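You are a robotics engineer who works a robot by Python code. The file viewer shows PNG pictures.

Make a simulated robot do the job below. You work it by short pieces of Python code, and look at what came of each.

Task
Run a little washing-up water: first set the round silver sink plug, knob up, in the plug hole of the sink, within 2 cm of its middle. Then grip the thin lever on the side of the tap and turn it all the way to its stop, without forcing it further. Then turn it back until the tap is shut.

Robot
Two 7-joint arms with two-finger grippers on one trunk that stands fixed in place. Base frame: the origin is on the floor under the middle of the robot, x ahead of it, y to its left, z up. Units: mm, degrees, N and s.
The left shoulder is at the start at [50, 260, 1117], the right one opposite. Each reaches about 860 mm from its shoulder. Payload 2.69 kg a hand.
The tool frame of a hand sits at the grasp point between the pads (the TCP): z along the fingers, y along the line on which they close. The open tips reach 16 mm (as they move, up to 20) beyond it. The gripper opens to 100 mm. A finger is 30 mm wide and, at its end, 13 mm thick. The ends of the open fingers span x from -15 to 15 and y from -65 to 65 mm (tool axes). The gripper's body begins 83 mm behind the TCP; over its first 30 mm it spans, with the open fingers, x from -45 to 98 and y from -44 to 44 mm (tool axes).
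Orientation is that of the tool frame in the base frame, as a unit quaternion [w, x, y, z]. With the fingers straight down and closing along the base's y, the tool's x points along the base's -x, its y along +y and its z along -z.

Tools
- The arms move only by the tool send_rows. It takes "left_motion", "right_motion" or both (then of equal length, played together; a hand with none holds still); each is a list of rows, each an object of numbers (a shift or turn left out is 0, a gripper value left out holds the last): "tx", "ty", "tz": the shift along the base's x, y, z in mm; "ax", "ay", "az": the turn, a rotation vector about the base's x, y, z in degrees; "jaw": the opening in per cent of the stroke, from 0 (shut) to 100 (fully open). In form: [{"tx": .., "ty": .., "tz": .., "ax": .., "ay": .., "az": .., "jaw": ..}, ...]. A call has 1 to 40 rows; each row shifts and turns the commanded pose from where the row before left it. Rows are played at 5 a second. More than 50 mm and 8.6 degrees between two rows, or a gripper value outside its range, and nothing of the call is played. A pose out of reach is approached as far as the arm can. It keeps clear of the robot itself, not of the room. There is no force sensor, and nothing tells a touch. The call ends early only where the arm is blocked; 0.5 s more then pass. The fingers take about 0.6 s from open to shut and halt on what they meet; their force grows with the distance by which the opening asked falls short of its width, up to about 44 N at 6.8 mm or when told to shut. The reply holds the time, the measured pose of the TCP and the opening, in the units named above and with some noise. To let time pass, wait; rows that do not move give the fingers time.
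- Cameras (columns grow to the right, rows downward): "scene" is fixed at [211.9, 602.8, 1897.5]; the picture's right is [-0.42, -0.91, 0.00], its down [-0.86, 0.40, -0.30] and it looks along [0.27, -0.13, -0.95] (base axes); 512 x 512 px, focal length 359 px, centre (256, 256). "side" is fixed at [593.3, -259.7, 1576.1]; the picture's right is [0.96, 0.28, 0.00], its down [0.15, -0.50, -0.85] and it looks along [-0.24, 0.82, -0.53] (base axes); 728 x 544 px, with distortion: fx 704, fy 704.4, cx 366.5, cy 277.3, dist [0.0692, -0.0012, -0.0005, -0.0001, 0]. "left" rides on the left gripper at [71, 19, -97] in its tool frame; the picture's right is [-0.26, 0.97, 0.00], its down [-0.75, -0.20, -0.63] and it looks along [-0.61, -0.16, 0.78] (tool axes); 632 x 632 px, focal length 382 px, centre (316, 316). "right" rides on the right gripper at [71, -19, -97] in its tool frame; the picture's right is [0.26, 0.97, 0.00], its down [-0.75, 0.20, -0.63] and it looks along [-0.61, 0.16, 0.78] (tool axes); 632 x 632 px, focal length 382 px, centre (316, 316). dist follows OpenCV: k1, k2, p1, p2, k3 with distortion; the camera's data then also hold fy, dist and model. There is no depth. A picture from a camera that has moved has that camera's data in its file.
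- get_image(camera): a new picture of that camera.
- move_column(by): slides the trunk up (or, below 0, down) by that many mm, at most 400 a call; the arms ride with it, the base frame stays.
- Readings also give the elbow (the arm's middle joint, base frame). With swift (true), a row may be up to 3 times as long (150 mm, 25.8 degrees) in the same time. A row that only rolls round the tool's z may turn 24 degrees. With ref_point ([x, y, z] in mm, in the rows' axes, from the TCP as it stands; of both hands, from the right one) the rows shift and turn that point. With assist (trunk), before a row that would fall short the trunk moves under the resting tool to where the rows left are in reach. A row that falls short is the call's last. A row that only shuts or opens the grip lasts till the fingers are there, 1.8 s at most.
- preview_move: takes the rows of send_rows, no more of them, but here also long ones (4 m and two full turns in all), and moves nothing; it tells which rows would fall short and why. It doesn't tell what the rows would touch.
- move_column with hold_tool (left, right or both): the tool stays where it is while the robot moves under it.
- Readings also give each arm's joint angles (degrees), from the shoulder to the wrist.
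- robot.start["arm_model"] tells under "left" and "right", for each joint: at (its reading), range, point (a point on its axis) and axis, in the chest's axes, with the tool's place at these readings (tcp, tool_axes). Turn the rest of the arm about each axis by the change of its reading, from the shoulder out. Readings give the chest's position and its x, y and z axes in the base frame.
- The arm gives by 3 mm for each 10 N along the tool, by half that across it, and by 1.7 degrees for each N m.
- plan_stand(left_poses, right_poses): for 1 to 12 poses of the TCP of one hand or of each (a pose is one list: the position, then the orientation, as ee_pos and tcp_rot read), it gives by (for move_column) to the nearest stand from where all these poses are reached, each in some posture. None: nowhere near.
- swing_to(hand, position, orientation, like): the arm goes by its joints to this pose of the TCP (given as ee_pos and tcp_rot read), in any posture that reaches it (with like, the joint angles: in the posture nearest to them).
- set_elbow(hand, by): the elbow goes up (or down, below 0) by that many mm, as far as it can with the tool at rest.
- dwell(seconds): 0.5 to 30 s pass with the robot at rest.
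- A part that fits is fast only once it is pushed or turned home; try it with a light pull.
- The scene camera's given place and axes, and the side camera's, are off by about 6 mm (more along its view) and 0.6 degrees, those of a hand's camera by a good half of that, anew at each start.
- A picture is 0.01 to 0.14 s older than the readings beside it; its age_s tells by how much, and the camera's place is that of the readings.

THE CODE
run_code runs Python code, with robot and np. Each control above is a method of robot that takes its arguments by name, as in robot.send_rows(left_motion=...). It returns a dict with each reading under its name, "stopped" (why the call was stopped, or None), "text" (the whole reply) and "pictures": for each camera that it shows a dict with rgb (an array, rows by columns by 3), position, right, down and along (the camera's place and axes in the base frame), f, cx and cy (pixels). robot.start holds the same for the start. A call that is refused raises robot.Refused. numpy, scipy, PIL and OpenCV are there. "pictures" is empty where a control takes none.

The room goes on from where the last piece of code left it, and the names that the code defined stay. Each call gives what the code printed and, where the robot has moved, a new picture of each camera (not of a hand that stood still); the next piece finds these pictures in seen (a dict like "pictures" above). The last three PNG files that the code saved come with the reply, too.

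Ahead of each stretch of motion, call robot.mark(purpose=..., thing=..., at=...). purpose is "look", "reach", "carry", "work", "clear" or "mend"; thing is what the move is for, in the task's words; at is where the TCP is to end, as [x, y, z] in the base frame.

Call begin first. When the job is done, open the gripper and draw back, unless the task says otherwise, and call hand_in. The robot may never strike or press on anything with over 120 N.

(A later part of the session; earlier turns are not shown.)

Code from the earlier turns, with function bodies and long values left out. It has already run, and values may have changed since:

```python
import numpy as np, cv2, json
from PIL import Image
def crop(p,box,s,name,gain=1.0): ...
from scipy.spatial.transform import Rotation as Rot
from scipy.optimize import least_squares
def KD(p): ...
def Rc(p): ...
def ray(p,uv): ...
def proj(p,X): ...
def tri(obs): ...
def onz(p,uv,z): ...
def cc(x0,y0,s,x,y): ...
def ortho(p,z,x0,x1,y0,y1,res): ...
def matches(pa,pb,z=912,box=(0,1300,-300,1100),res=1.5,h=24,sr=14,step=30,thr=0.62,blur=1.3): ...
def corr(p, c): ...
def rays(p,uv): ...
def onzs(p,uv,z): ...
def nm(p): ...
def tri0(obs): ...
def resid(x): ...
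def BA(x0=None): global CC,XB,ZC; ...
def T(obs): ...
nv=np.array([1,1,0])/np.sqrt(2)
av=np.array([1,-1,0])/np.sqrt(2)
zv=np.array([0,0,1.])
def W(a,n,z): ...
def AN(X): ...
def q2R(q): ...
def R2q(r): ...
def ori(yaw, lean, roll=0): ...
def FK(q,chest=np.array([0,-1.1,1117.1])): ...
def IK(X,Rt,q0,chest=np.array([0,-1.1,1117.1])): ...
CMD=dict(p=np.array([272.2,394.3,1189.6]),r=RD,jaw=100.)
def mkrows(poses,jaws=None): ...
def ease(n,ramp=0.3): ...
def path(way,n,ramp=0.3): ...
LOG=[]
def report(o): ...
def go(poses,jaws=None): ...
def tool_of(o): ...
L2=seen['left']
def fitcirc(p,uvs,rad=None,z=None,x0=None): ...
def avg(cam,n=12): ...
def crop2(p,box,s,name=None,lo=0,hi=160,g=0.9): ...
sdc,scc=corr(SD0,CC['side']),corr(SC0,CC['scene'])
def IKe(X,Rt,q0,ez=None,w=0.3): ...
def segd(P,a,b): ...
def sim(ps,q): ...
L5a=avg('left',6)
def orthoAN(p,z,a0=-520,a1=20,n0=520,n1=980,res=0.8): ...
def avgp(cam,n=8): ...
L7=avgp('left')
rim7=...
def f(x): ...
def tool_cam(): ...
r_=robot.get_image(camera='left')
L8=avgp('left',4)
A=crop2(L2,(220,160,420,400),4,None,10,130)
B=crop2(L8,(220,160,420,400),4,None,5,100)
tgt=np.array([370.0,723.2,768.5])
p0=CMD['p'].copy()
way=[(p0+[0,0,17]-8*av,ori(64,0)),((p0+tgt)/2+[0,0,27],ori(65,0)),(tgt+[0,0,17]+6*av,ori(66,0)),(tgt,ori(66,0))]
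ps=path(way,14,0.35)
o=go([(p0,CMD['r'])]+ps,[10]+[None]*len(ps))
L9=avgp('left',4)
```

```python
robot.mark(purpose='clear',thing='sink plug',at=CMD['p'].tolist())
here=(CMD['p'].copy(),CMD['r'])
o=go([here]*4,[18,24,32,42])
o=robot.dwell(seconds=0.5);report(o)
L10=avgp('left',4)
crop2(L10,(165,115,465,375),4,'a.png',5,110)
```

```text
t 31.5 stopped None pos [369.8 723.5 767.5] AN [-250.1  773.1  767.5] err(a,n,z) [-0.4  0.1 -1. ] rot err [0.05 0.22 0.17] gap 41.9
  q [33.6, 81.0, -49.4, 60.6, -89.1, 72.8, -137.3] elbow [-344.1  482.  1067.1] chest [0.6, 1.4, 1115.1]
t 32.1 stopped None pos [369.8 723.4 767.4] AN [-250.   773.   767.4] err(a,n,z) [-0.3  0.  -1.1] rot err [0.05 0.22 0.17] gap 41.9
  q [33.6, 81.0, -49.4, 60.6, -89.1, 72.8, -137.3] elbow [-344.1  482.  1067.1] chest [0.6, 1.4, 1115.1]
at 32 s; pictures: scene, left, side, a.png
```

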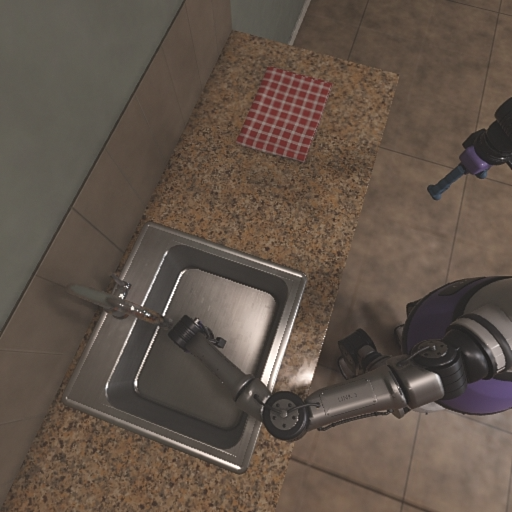

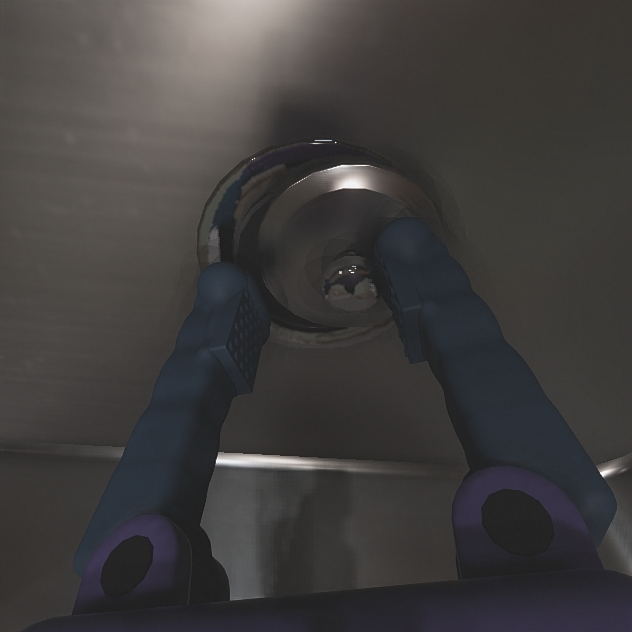

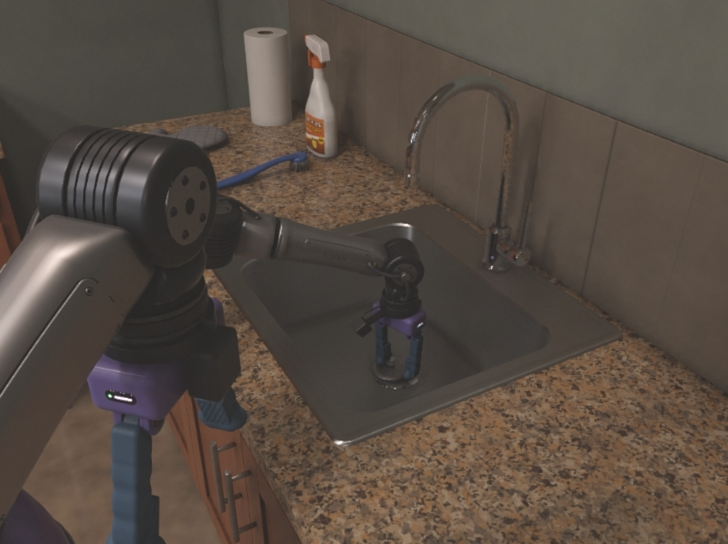

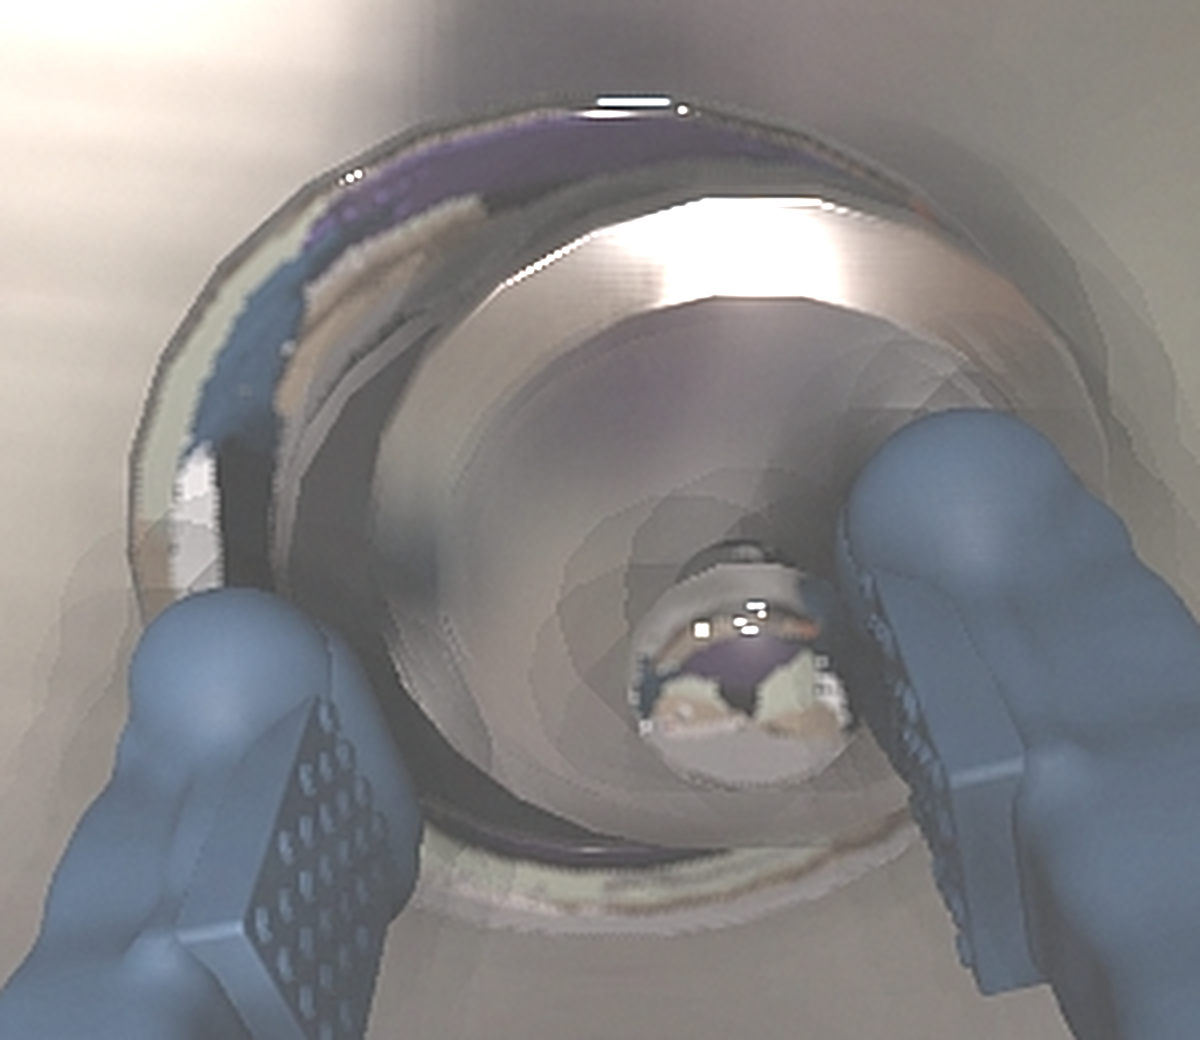

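```python
def fitdisc(p,sets,x0):
    # sets: list of (uvs, radius, height over the rim plane); x: centre, tilt about x and y
    def f(x):
        nrm=Rot.from_rotvec([x[3],x[4],0],degrees=True).apply(zv);out=[]
        for uvs,rad,h in sets:
            c=x[:3]+h*nrm;o,d=rays(p,uvs)
            if rad==0: 
                out.append(np.cross(d[0],c-o)*1.5);continue
            Q=o+d*(((c-o)@nrm)/(d@nrm))[:,None];out.append(np.linalg.norm(Q-c,axis=1)-rad)
        return np.concatenate(out)
    s=least_squares(f,list(x0)+[0,0]);return s.x.round(1),np.abs(s.fun).max().round(2)
c10=lambda u: cc(165,115,4,*u)
rim10=[c10(u) for u in [(760,197),(600,232),(497,290),(420,360),(375,470),(378,590),(420,700),(520,790),(640,838),(760,848),(880,218),(1000,280),(1075,365),(1108,460)]]
in10=[c10(u) for u in [(760,297),(620,322),(520,385),(455,480),(445,570),(880,318),(965,360)]]
print('now',fitdisc(L10,[(rim10,33.4,0),(in10,26.9,2.1),([c10((744,676))],0,16.7)],[360,720,745]))
c9=lambda u: cc(185,125,4,*u)
rim9=[c9(u) for u in [(530,209),(365,244),(270,300),(200,380),(158,480),(160,580),(680,235),(790,300),(860,385),(895,490),(530,845)]]
in9=[c9(u) for u in [(530,305),(400,328),(300,390),(650,328),(740,380)]]
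print('held',fitdisc(L9,[(rim9,33.4,0),(in9,26.9,2.1),([c9((533,684))],0,16.7)],[370,724,745]))
ring10=[c10(u) for u in [(630,90),(430,125),(315,180),(215,275),(155,375),(130,480),(132,570),(800,125),(640,935),(480,912),(820,898)]]
print('ring',fitcirc(L10,ring10,rad=43.9,x0=[370,724,743]))
in7=[cc(225,130,6,*u) for u in [(530,210),(380,235),(250,315),(175,430),(160,530),(660,232),(780,295),(860,390)]]
print('on floor',fitdisc(L7,[(rim7,33.4,0),(in7,26.9,2.1),([cc(225,130,6,532,676)],0,16.7)],[500,635,745]))
SDx=avg('side',6)
crop2(SDx,(360,330,440,405),12,'b.png',20,120)
```

```text
now (array([3.593e+02, 7.305e+02, 7.441e+02, 7.000e-01, 1.800e+00]), np.float64(0.61))
held (array([ 3.706e+02,  7.254e+02,  7.462e+02, -1.300e+00, -4.000e-01]), np.float64(0.38))
ring (array([370.1, 725.7, 743. ]), array([-0.1, -0.3,  0. , -0. ,  0.2,  0.2,  0.3, -0.2,  0.1, -1.1,  0.7]))
on floor (array([ 5.022e+02,  6.353e+02,  7.453e+02, -7.000e-01, -4.000e-01]), np.float64(0.97))
at 32 s; pictures: b.png
```

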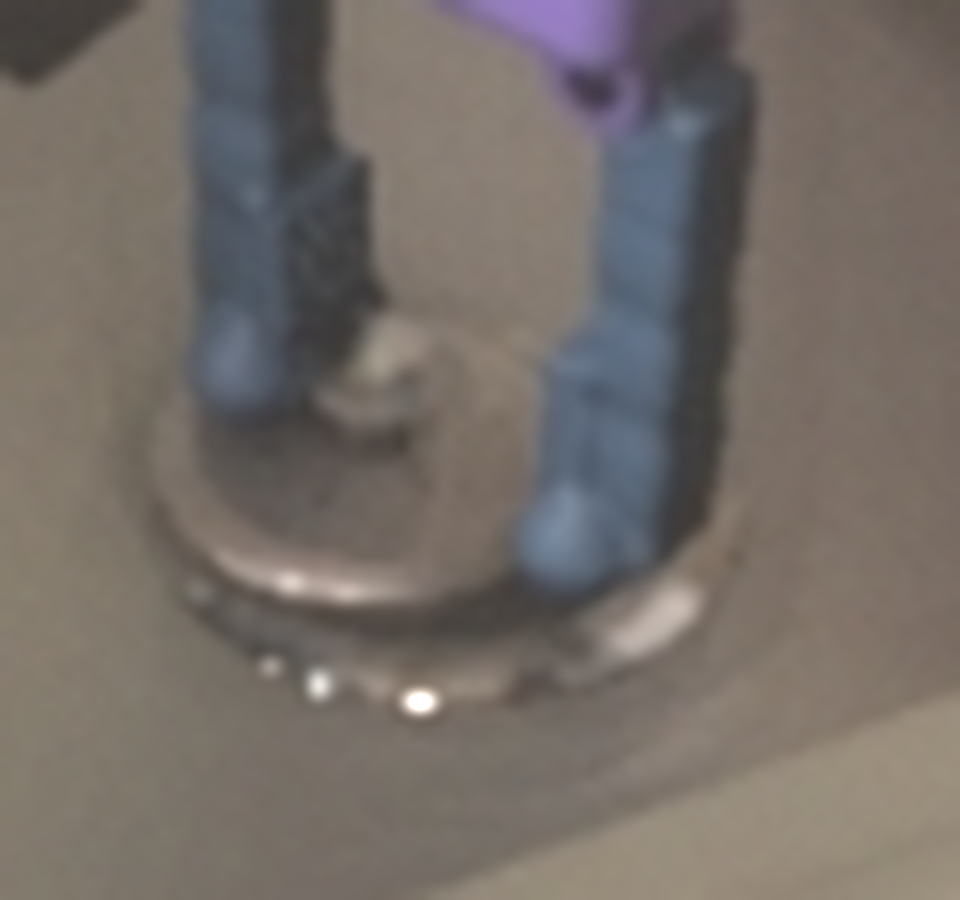

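```python
tipT=np.array([0,31.5,10.5])
p0,r0=CMD['p'].copy(),CMD['r']
tip0=p0+r0.apply(tipT)
ps=[]
for s in ease(7,0.3):
    r=r0*Rot.from_euler('x',12*s,degrees=True)
    ps.append((tip0+np.array([9.3,-4.1,0])*s-r.apply(tipT),r))
print(robot.preview_move(left_motion=mkrows(ps))['text'])
robot.mark(purpose='mend',thing='sink plug',at=ps[-1][0].tolist())
o=go(ps)
L11=avgp('left',4)
crop2(L11,(200,115,500,375),4,'a.png',5,110)
crop2(avg('side',4),(360,330,440,405),12,'b.png',20,120)
```

```text
every row is in reach
t 33.9 stopped None pos [377.6 721.4 774.9] AN [-243.1  777.1  774.9] err(a,n,z) [-0.1  1.5  0.1] rot err [ 0.09 -0.07  0.2 ] gap 41.9
  q [26.8, 86.2, -49.0, 62.6, -71.9, 61.4, -144.7] elbow [-359.2  472.3 1085.5] chest [0.6, 1.4, 1115.1]
at 34 s; pictures: scene, left, side, a.png, b.png
```

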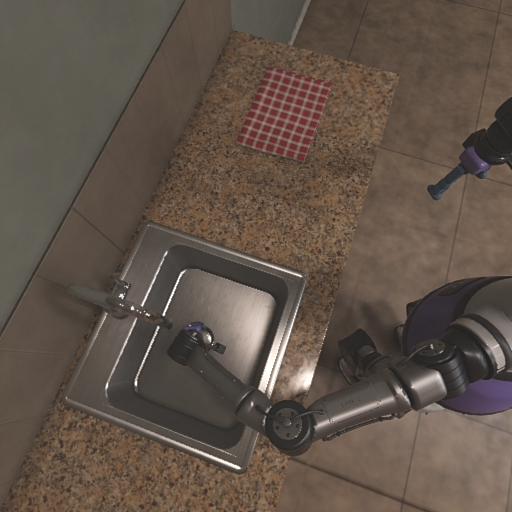

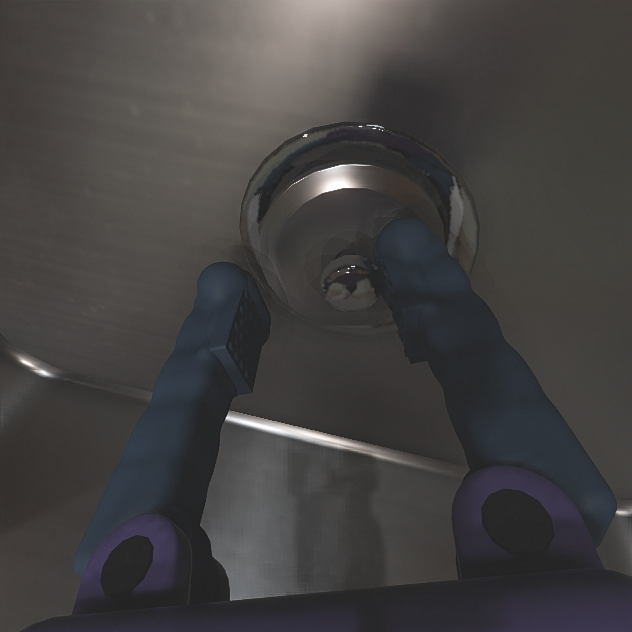

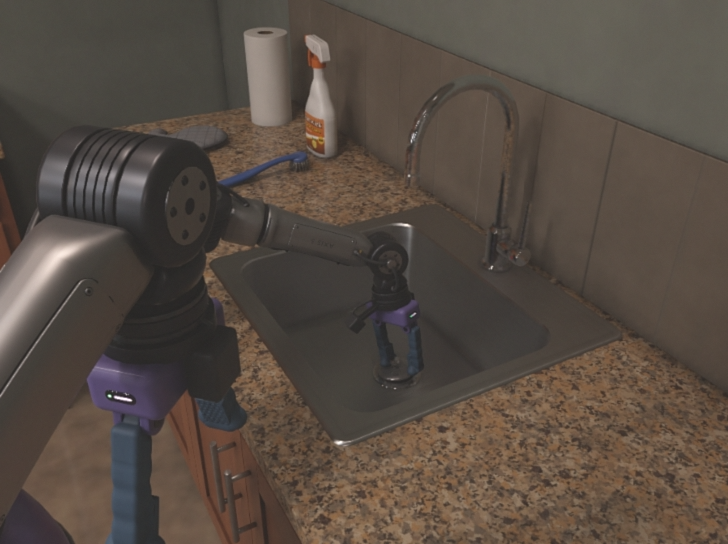

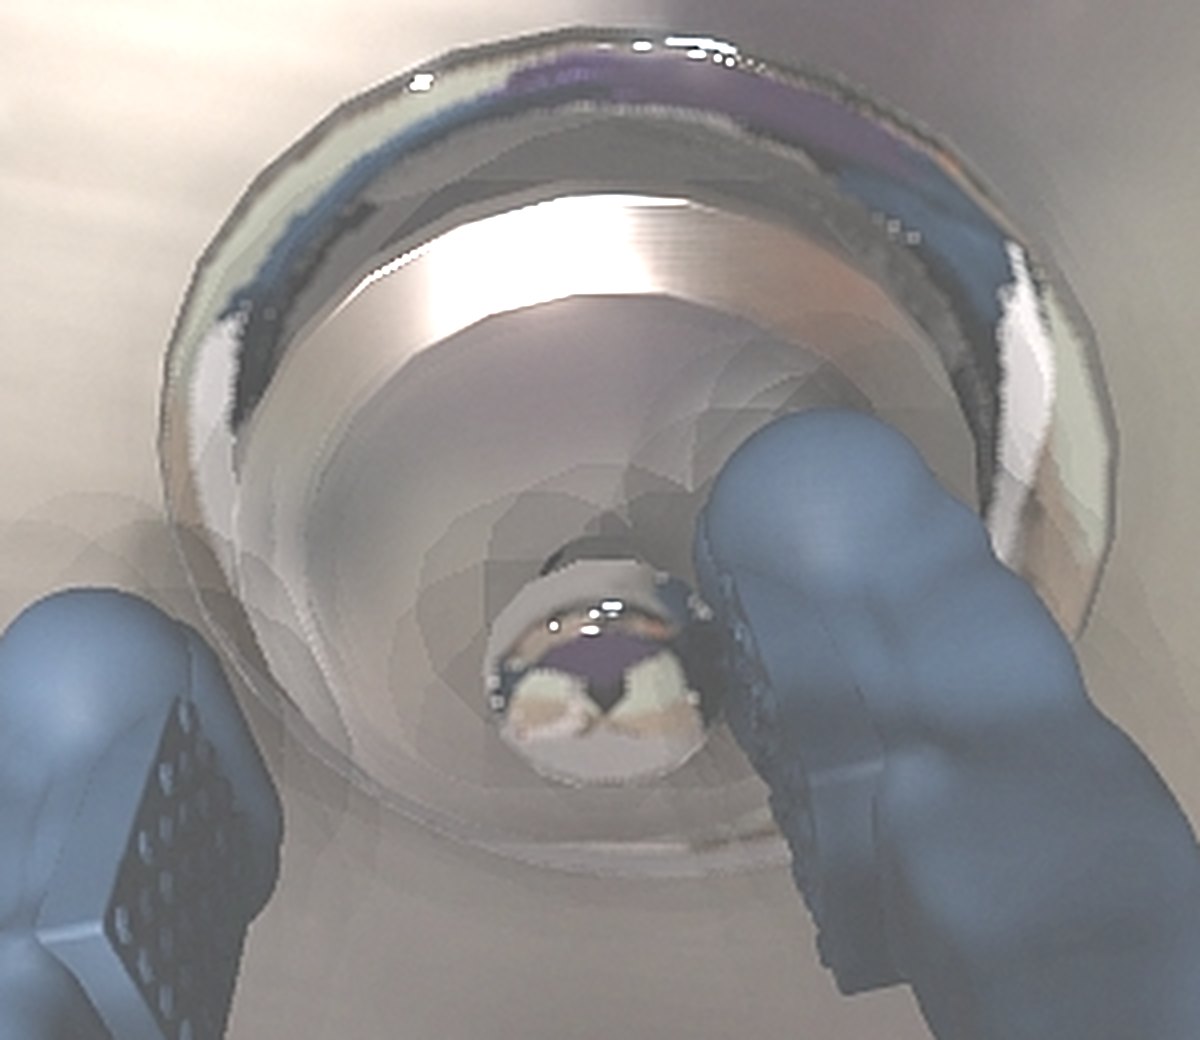

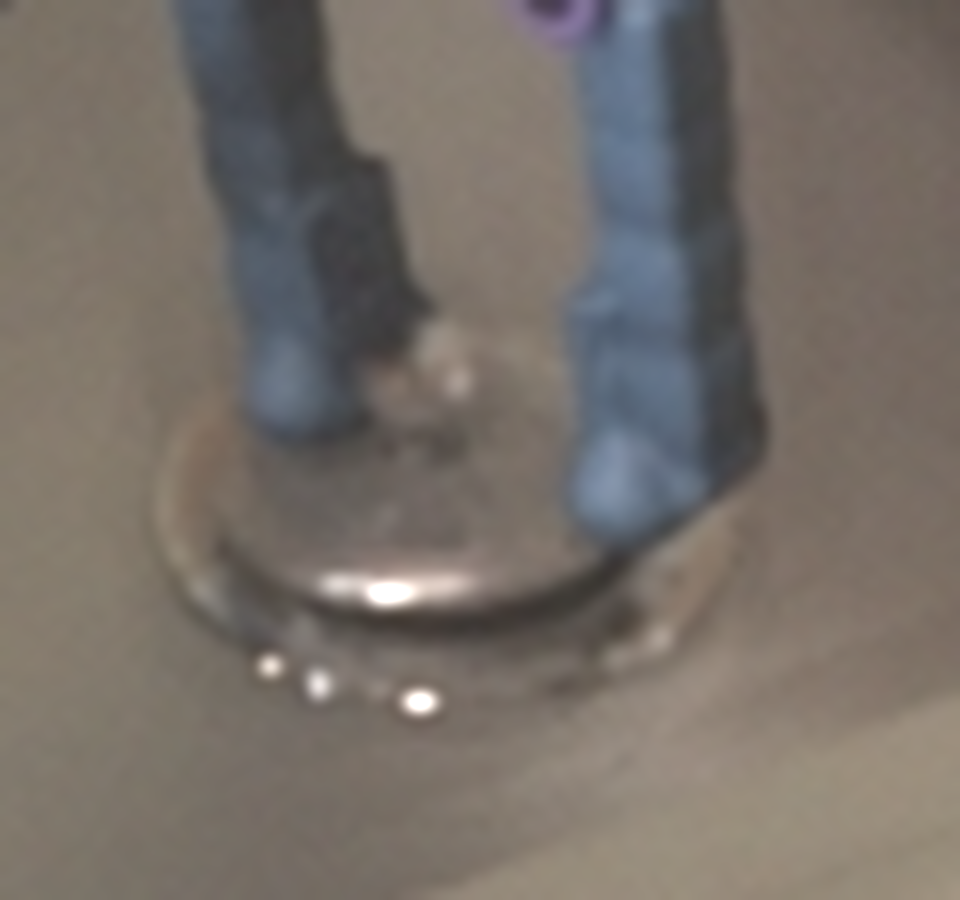

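```python
np.set_printoptions(suppress=True)
o11=LOG[-1]
c11=lambda u: cc(200,115,4,*u)
rim11=[c11(u) for u in [(610,195),(460,222),(362,285),(283,355),(238,440),(240,560),(285,680),(380,775),(520,840),(640,850),(745,215),(862,272),(935,355),(975,450)]]
in11=[c11(u) for u in [(610,294),(480,320),(380,385),(318,470),(305,560),(740,313),(825,355)]]
x,e=fitdisc(L11,[(rim11,33.4,0),(in11,26.9,2.1),([c11((602,672))],0,16.7)],[370,724,745]);print('now',x,e)
ring11=[c11(u) for u in [(610,27),(475,45),(345,105),(245,195),(188,285),(160,430),(175,550),(250,690),(400,805),(660,876),(780,52),(940,135),(1060,270),(1117,420),(1108,560)]]
print('ring',fitcirc(L11,ring11,rad=43.9,x0=[370,724,743]))
def inhand(x,o):
    p,r=tool_of(o);nrm=Rot.from_rotvec([x[3],x[4],0],degrees=True).apply(zv)
    return r.inv().apply(x[:3]-p).round(1),np.degrees(r.inv().apply(nrm)[:2]).round(1), 'knob',r.inv().apply(x[:3]+16.7*nrm-p).round(1)
print(inhand(x,o11))
print(inhand(np.array([359.3,730.5,744.1,0.7,1.8]),LOG[-2]))
print(inhand(np.array([370.6,725.4,746.2,-1.3,-0.4]),LOG[-3]))
```

```text
now [371.  724.8 749.8  -2.3  -7.2] 1.03
ring (array([371. , 724.6, 744.2]), array([-0. ,  0. , -0.1, -0.2,  0. , -0.2,  0.3,  0.5, -0.6, -0. ,  0. ,
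        0. , -0.1,  0.2,  0. ]))
(array([-0.4, 12.5, 23. ]), array([ 0.7, -4.6]), 'knob', array([-0.2, 11.2,  6.3]))
(array([-2.1, 12.4, 23.4]), array([-0.2, -1.7]), 'knob', array([-2.2, 11.8,  6.8]))
(array([-2.1,  0. , 20.8]), array([-1.1,  1. ]), 'knob', array([-2.4,  0.3,  4.1]))
at 34 s; pictures: none, as the robot has not moved
```

```python
ps=path([(CMD['p']+[0,0,-5.0],CMD['r'])],3,0.3)
robot.mark(purpose='mend',thing='sink plug',at=ps[-1][0].tolist())
o=go(ps)
L12=avgp('left',4)
crop2(L12,(200,115,500,375),4,'a.png',5,110)
crop2(avg('side',4),(360,330,440,405),12,'b.png',20,120)
```

```text
t 34.7 stopped None pos [376.9 720.1 771.8] AN [-242.7  775.7  771.8] err(a,n,z) [0.3 0.  2. ] rot err [ 0.09 -0.07  0.2 ] gap 41.4
  q [26.7, 85.8, -49.1, 62.1, -72.0, 61.2, -144.9] elbow [-361.8  471.9 1087.7] chest [-0.5, -0.3, 1116.2]
at 35 s; pictures: scene, side, a.png, b.png
```

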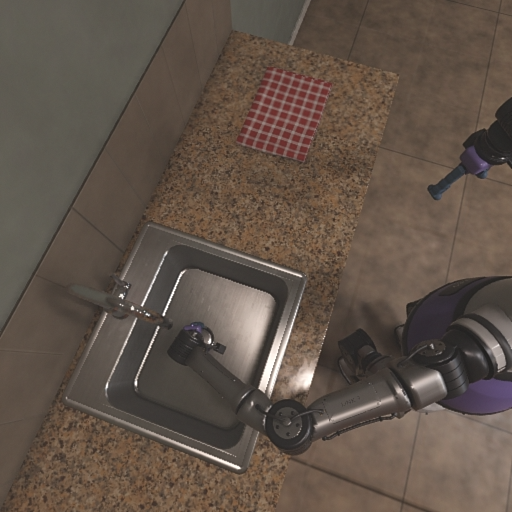

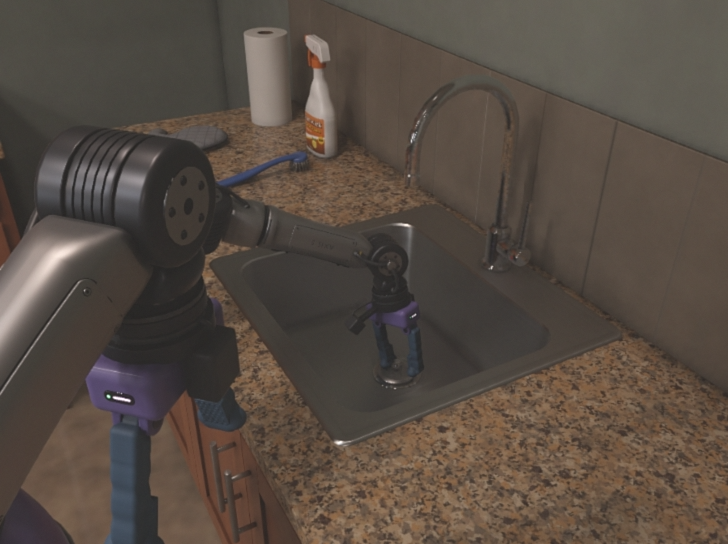

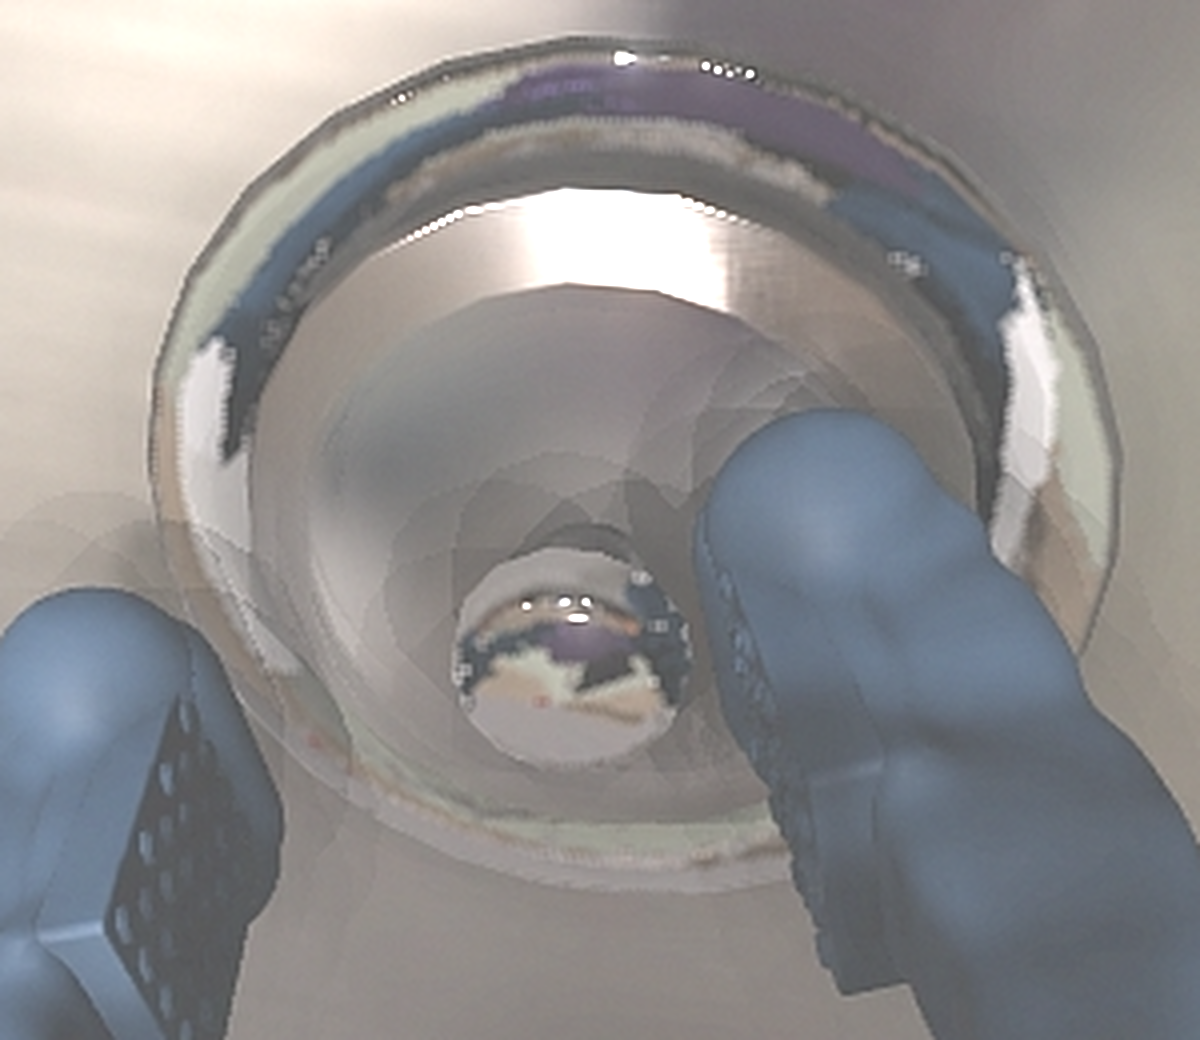

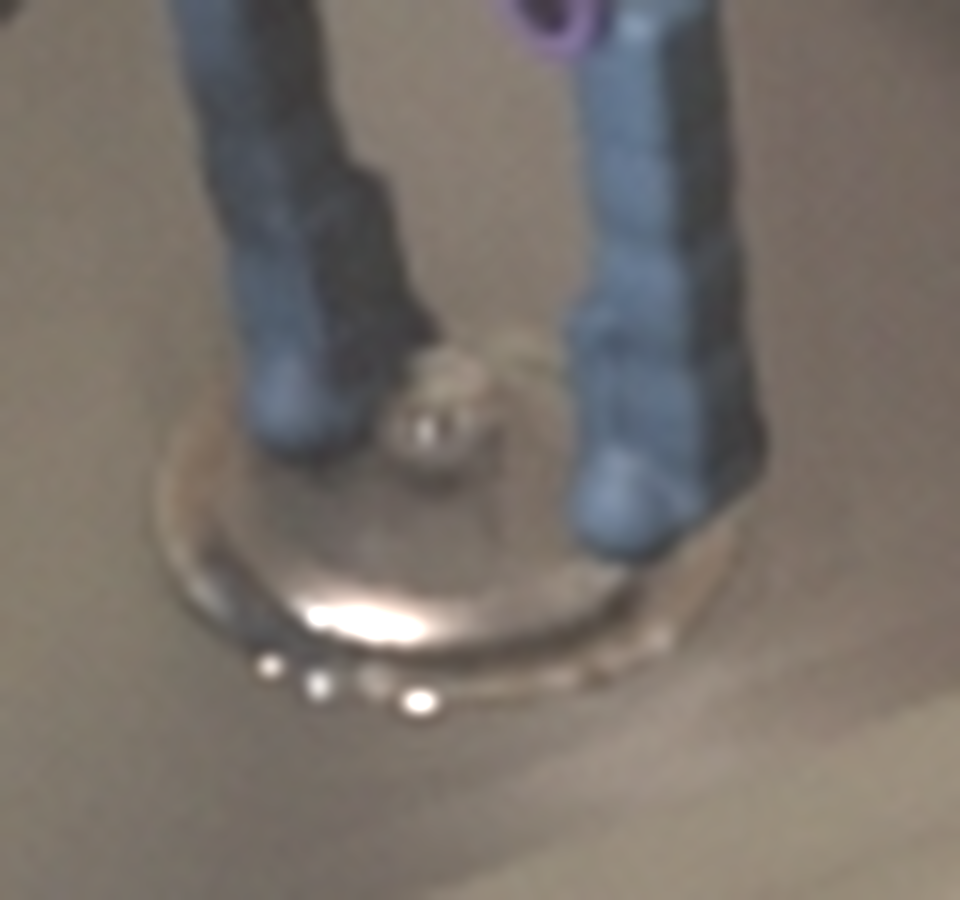

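```python
p0,r0=CMD['p'].copy(),CMD['r']
up=-r0.apply([0,0,1])
tgt=W(-246,774,815)
way=[(p0+up*16,r0),(tgt,ori(66,0)*Rot.from_euler('x',4,degrees=True))]
ps=path(way,6,0.4)
robot.mark(purpose='clear',thing='sink plug',at=tgt.tolist())
o=go(ps)
L13=avgp('left',4)
crop2(L13,(190,70,470,330),4,'a.png',5,110)
crop2(avg('side',4),(360,330,440,405),12,'b.png',20,120)
```

```text
t 36.4 stopped None pos [372.6 722.1 813.3] AN [-247.1  774.1  813.3] err(a,n,z) [-1.1  0.1 -1.7] rot err [ 0.22 -0.02  0.24] gap 42.0
  q [31.8, 86.5, -45.6, 65.5, -83.9, 73.3, -137.3] elbow [-359.4  471.6 1095.2] chest [0.0, -0.7, 1116.6]
at 36 s; pictures: scene, left, side, a.png, b.png
```

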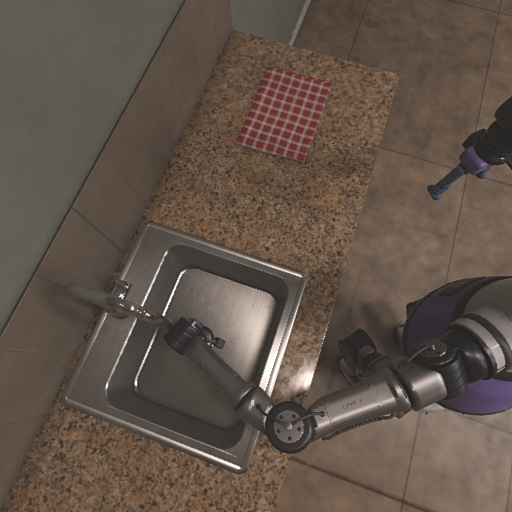

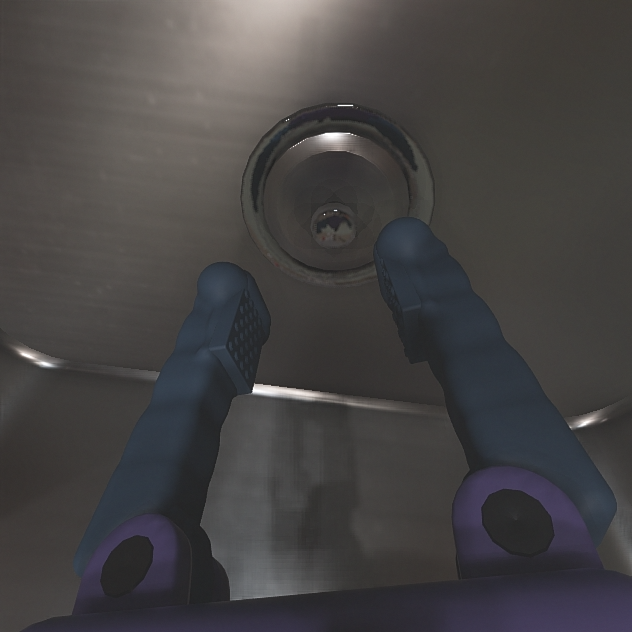

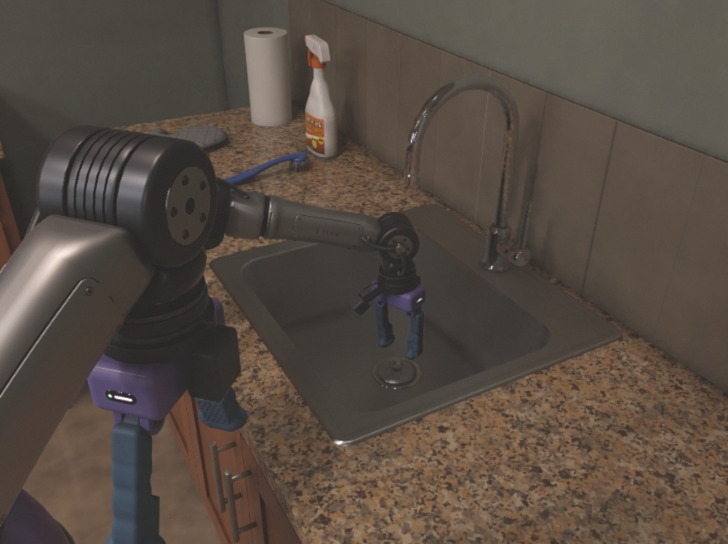

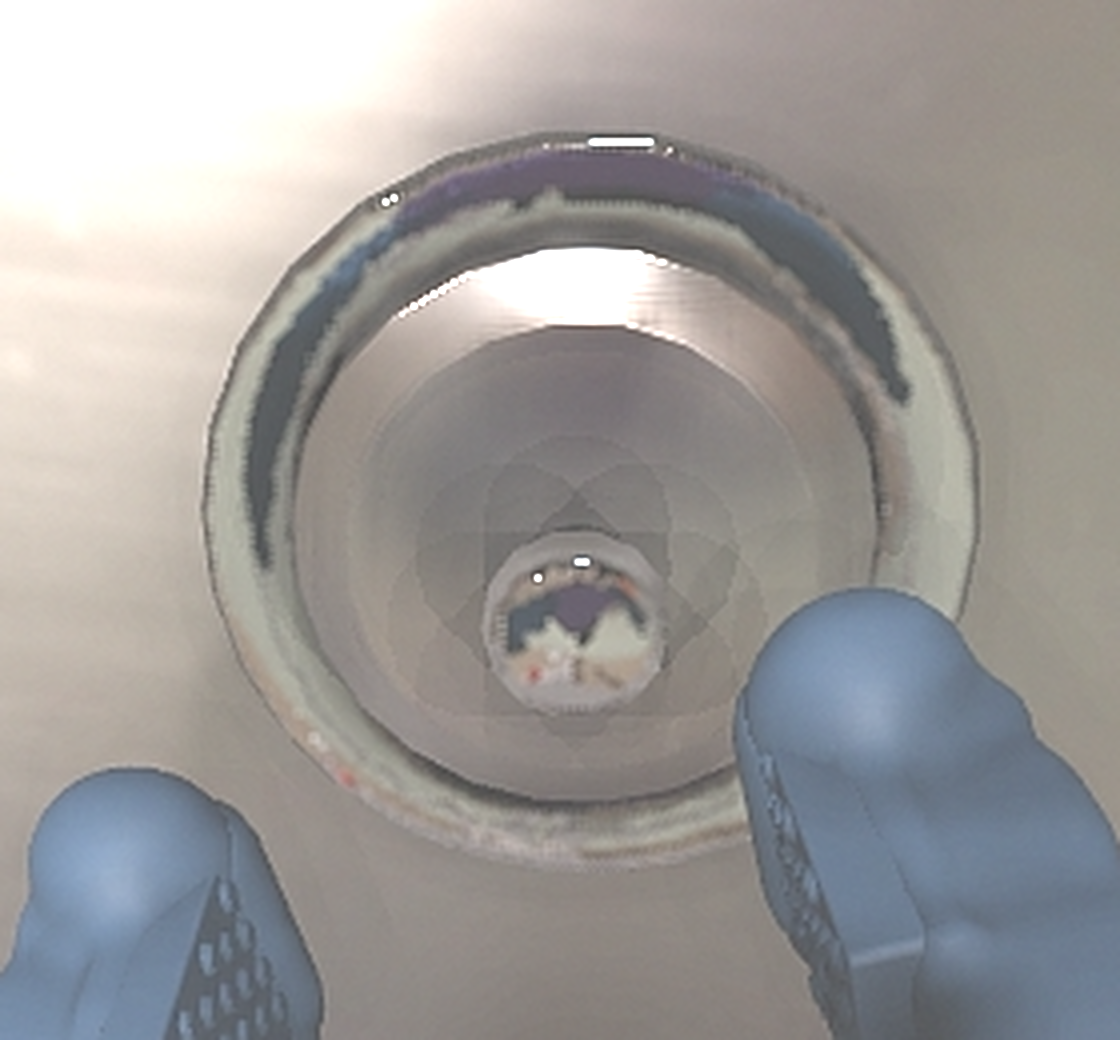

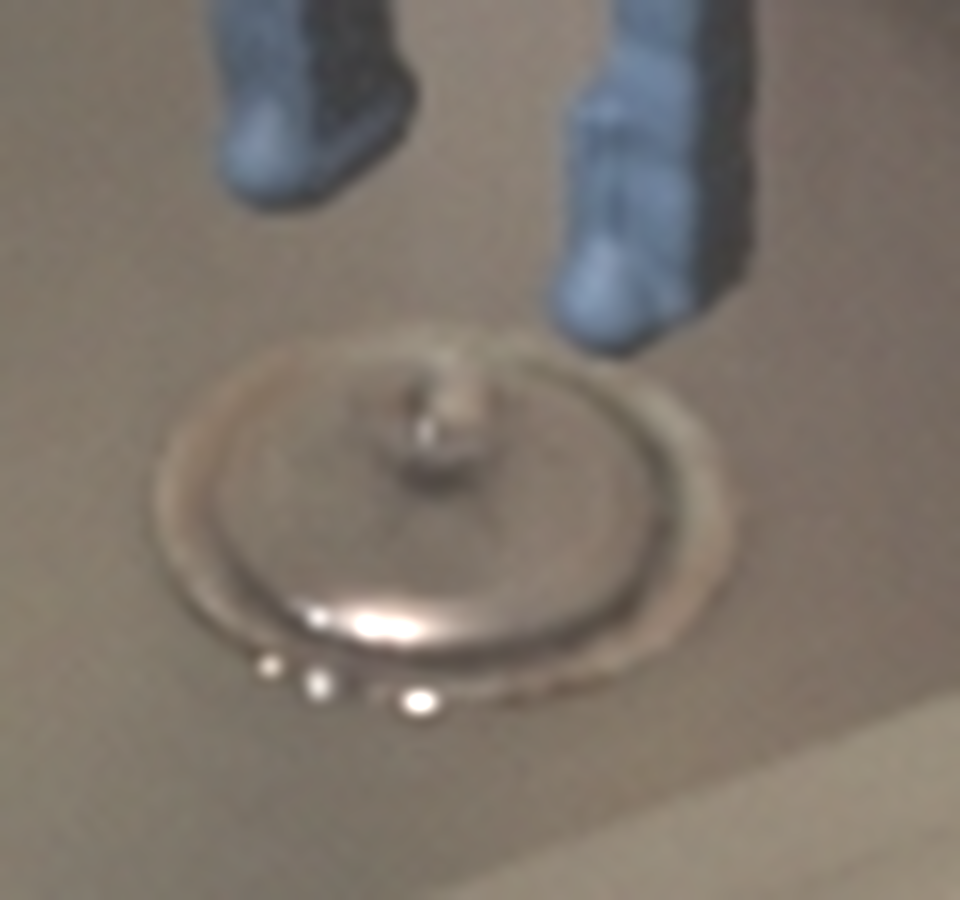

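```python
o13=LOG[-1]
c13=lambda u: cc(190,70,4,*u)
print('plug',fitcirc(L13,[c13(u) for u in [(585,246),(460,275),(350,360),(296,480),(305,620),(400,745),(580,803),(730,770),(720,278),(830,365),(876,490)]],rad=33.4,x0=[370,724,745])[0],
 'ring',fitcirc(L13,[c13(u) for u in [(580,130),(430,165),(290,270),(215,400),(203,520),(240,670),(400,825),(590,868),(750,170),(900,290),(975,460),(968,580)]],rad=43.9,x0=[370,724,743])[0])
c5=lambda x,y:(260+(720-x)/3,(1110-y)/3)
for lab,c in (('raw',np.zeros(6)),('fit',CC['left'])):
    Lq=corr(L5a,c)
    X,e=tri([(Lq,c5(479,52)),(sdc,cc(470,190,11,652,138)),(scc,cc(95,265,16,278,168))]);print(lab,'top',AN(X),e)
    X,e=tri([(Lq,c5(562,742)),(sdc,cc(470,190,11,460,745))]);print('  red',AN(X),e)
    for nme,u in [('top',(479,52)),('top l',(449,55)),('top r',(508,48)),('foot',(557,590)),('foot l',(521,590)),('foot r',(594,580)),('cap tl',(478,603)),('cap tr',(618,578)),('cap bl',(507,815)),('cap br',(660,785)),('col l',(108,580)),('col r',(250,545))]:
        o_,d=ray(Lq,c5(*u));t=(978-o_@nv)/(d@nv);print('  ',nme,AN(o_+t*d))
```

```text
plug [371.  722.9 745.1] ring [371.4 723.2 744. ]
raw top [-185.   974.3 1067.7] [array([ 3.1, -3.4]), array([-1.2, -0.3]), array([-0. , -1.5])]
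  red [-190.7  960.7  965.6] [array([-2.5, -4.4]), array([ 0.1, -1.2])]
   top [-183.5  978.  1069.5]
   top l [-188.4  978.  1070.1]
   top r [-178.8  978.  1069.1]
   foot [-189.6  978.   983.3]
   foot l [-195.1  978.   984.4]
   foot r [-183.5  978.   983.7]
   cap tl [-202.3  978.   983.8]
   cap tr [-179.7  978.   983.2]
   cap bl [-204.7  978.   950.8]
   cap br [-180.2  978.   950.8]
   col l [-260.4  978.   999.1]
   col r [-236.4  978.  1000. ]
fit top [-186.7  975.4 1066.2] [array([-0.5, -1.5]), array([-1.5, -0. ]), array([-0.5, -0.9])]
  red [-195.3  964.9  961.2] [array([-1.5, -2.7]), array([ 0.1, -0.7])]
   top [-187.   978.  1067.4]
   top l [-191.9  978.  1068. ]
   top r [-182.2  978.  1067. ]
   foot [-193.3  978.   980.2]
   foot l [-198.9  978.   981.3]
   foot r [-187.1  978.   980.6]
   cap tl [-206.2  978.   980.7]
   cap tr [-183.3  978.   980.1]
   cap bl [-208.7  978.   947.3]
   cap br [-183.9  978.   947.4]
   col l [-265.1  978.   996.3]
   col r [-240.7  978.   997.1]
at 36 s; pictures: none, as the robot has not moved
```

```python
CH=np.array(o13['chest position'])
TOP=W(-185.5,976,1068);FOOT=W(-191.2,977,982);U0=(TOP-FOOT)/np.linalg.norm(TOP-FOOT)
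def grip_ori(zt,u):
    y=np.cross(u,zt);y/=np.linalg.norm(y)
    if y@(-av)<0: y=-y
    return Rot.from_matrix(np.c_[np.cross(y,zt),y,zt])
zt=ori(57,57).apply([0,0,1]);RG=grip_ori(zt,U0)
GP=TOP-18*U0+2*zt
print(AN(GP),(RG*ori(57,57).inv()).as_rotvec(degrees=True))
hd=np.array([np.cos(np.radians(57)),np.sin(np.radians(57)),0])
way=[(W(-200,797,862),ori(63,17)),(W(-178,858,965),ori(59,40)),(GP-50*hd-2*zv,RG),(GP,RG)]
ps=path(way,20,0.3)
rows=mkrows(ps);print(robot.preview_move(left_motion=rows)['text'],max(np.linalg.norm([r['ax'],r['ay'],r['az']]) for r in rows))
sim(ps,o13['left_joint angles'])
```

```text
[-187.   977.8 1049. ] [ 1.97621289  3.04310099 -2.35636371]
every row is in reach 5.3340325962349056
[-244.  775.  816.] hand 90 fore 90 elb [-358.  473. 1094.] [  32.   86.  -45.   66.  -85.   74. -137.] 0.0
[-239.  776.  820.] hand 87 fore 87 elb [-359.  472. 1095.] [  33.   87.  -45.   68.  -87.   73. -135.] 0.0
[-231.  779.  827.] hand 85 fore 85 elb [-359.  472. 1097.] [  33.   87.  -45.   70.  -90.   73. -132.] 0.0
[-220.  784.  836.] hand 85 fore 85 elb [-359.  472. 1098.] [  34.   87.  -45.   74.  -95.   73. -128.] 0.0
[-209.  790.  849.] hand 91 fore 91 elb [-358.  473. 1098.] [  36.   87.  -44.   77. -101.   73. -125.] 0.0
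[-198.  799.  866.] hand 99 fore 99 elb [-356.  475. 1096.] [  37.   86.  -43.   80. -108.   74. -122.] 0.0
[-190.  810.  886.] hand 106 fore 106 elb [-355.  476. 1096.] [  39.   86.  -42.   82. -113.   75. -120.] 0.0
[-185.  822.  908.] hand 109 fore 110 elb [-354.  477. 1096.] [  40.   85.  -41.   83. -118.   75. -119.] 0.0
[-182.  836.  930.] hand 107 fore 113 elb [-352.  478. 1096.] [  42.   85.  -40.   84. -122.   74. -119.] 0.0
[-180.  849.  952.] hand 103 fore 115 elb [-350.  480. 1095.] [  44.   84.  -40.   84. -126.   74. -119.] 0.0
[-177.  863.  972.] hand 102 fore 117 elb [-345.  483. 1092.] [  46.   83.  -39.   83. -131.   74. -121.] 0.0
[-175.  877.  996.] hand 100 fore 119 elb [-340.  486. 1090.] [  48.   82.  -38.   83. -136.   73. -122.] 0.0
[-175.  893. 1020.] hand 98 fore 118 elb [-335.  490. 1087.] [  50.   81.  -38.   82. -140.   71. -125.] 0.0
[-175.  910. 1038.] hand 99 fore 114 elb [-327.  495. 1083.] [  52.   79.  -38.   79. -144.   69. -128.] 0.0
[-176.  927. 1047.] hand 101 fore 106 elb [-314.  502. 1078.] [  55.   76.  -37.   74. -147.   68. -132.] 0.0
[-179.  944. 1048.] hand 102 fore 98 elb [-300.  509. 1074.] [  58.   73.  -37.   69. -148.   66. -135.] 0.0
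[-182.  958. 1049.] hand 102 fore 91 elb [-287.  515. 1072.] [  61.   71.  -38.   64. -149.   65. -139.] 0.0
[-185.  969. 1049.] hand 102 fore 86 elb [-276.  520. 1072.] [  63.   69.  -38.   60. -149.   63. -141.] 0.0
[-186.  976. 1049.] hand 101 fore 84 elb [-269.  523. 1072.] [  64.   68.  -38.   57. -150.   62. -143.] 0.0
[-187.  978. 1049.] hand 101 fore 83 elb [-267.  524. 1072.] [  65.   67.  -38.   56. -150.   62. -143.] 0.0
at 36 s; pictures: scene, side
```

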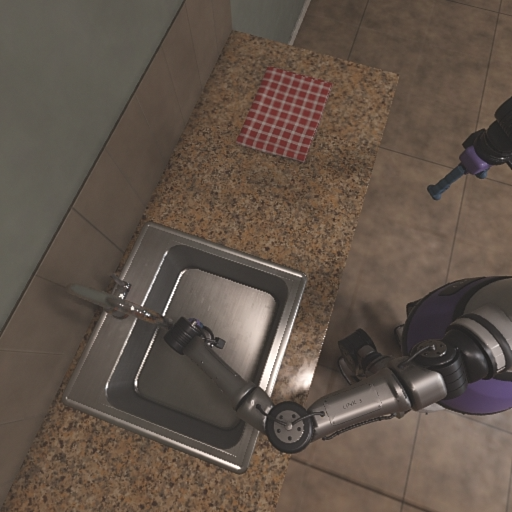

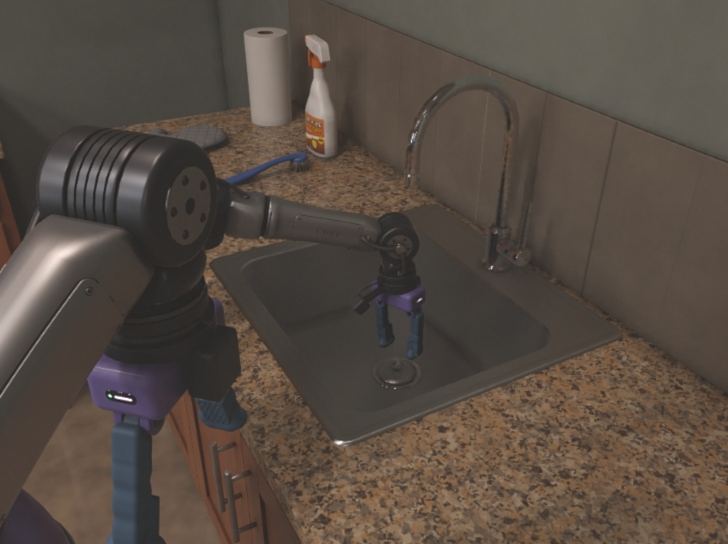

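```python
way=[(W(-198,797,853),ori(63,16)),(W(-178,858,965),ori(59,40)),(GP-50*hd-2*zv,RG),(GP,RG)]
ps=path(way,20,0.3)
robot.mark(purpose='reach',thing='thin lever on the side of the tap',at=GP.tolist())
o=go(ps,[None]*8+[38,34,30]+[None]*9)
L14=avgp('left',4)
im=crop2(L14,(180,0,560,420),3,None,10,150);Image.fromarray(im[::-1,::-1]).save('a.png')
SD2=avg('side',6);SC2=avg('scene',6)
crop2(SD2,(400,130,570,290),6,'b.png',15,150)
crop2(SC2,(70,240,230,350),7,'c.png',15,190)
```

```text
t 40.6 stopped None pos [ 559.   823.4 1047.5] AN [-187.   977.5 1047.5] err(a,n,z) [ 0.1 -0.3 -1.5] rot err [-0.01 -0.15 -0.09] gap 29.7
  q [64.6, 67.1, -37.0, 56.0, -150.3, 62.1, -143.7] elbow [-263.5  524.7 1071.7] chest [0.0, -0.8, 1116.6]
at 41 s; pictures: scene, left, side, a.png, b.png, c.png
```

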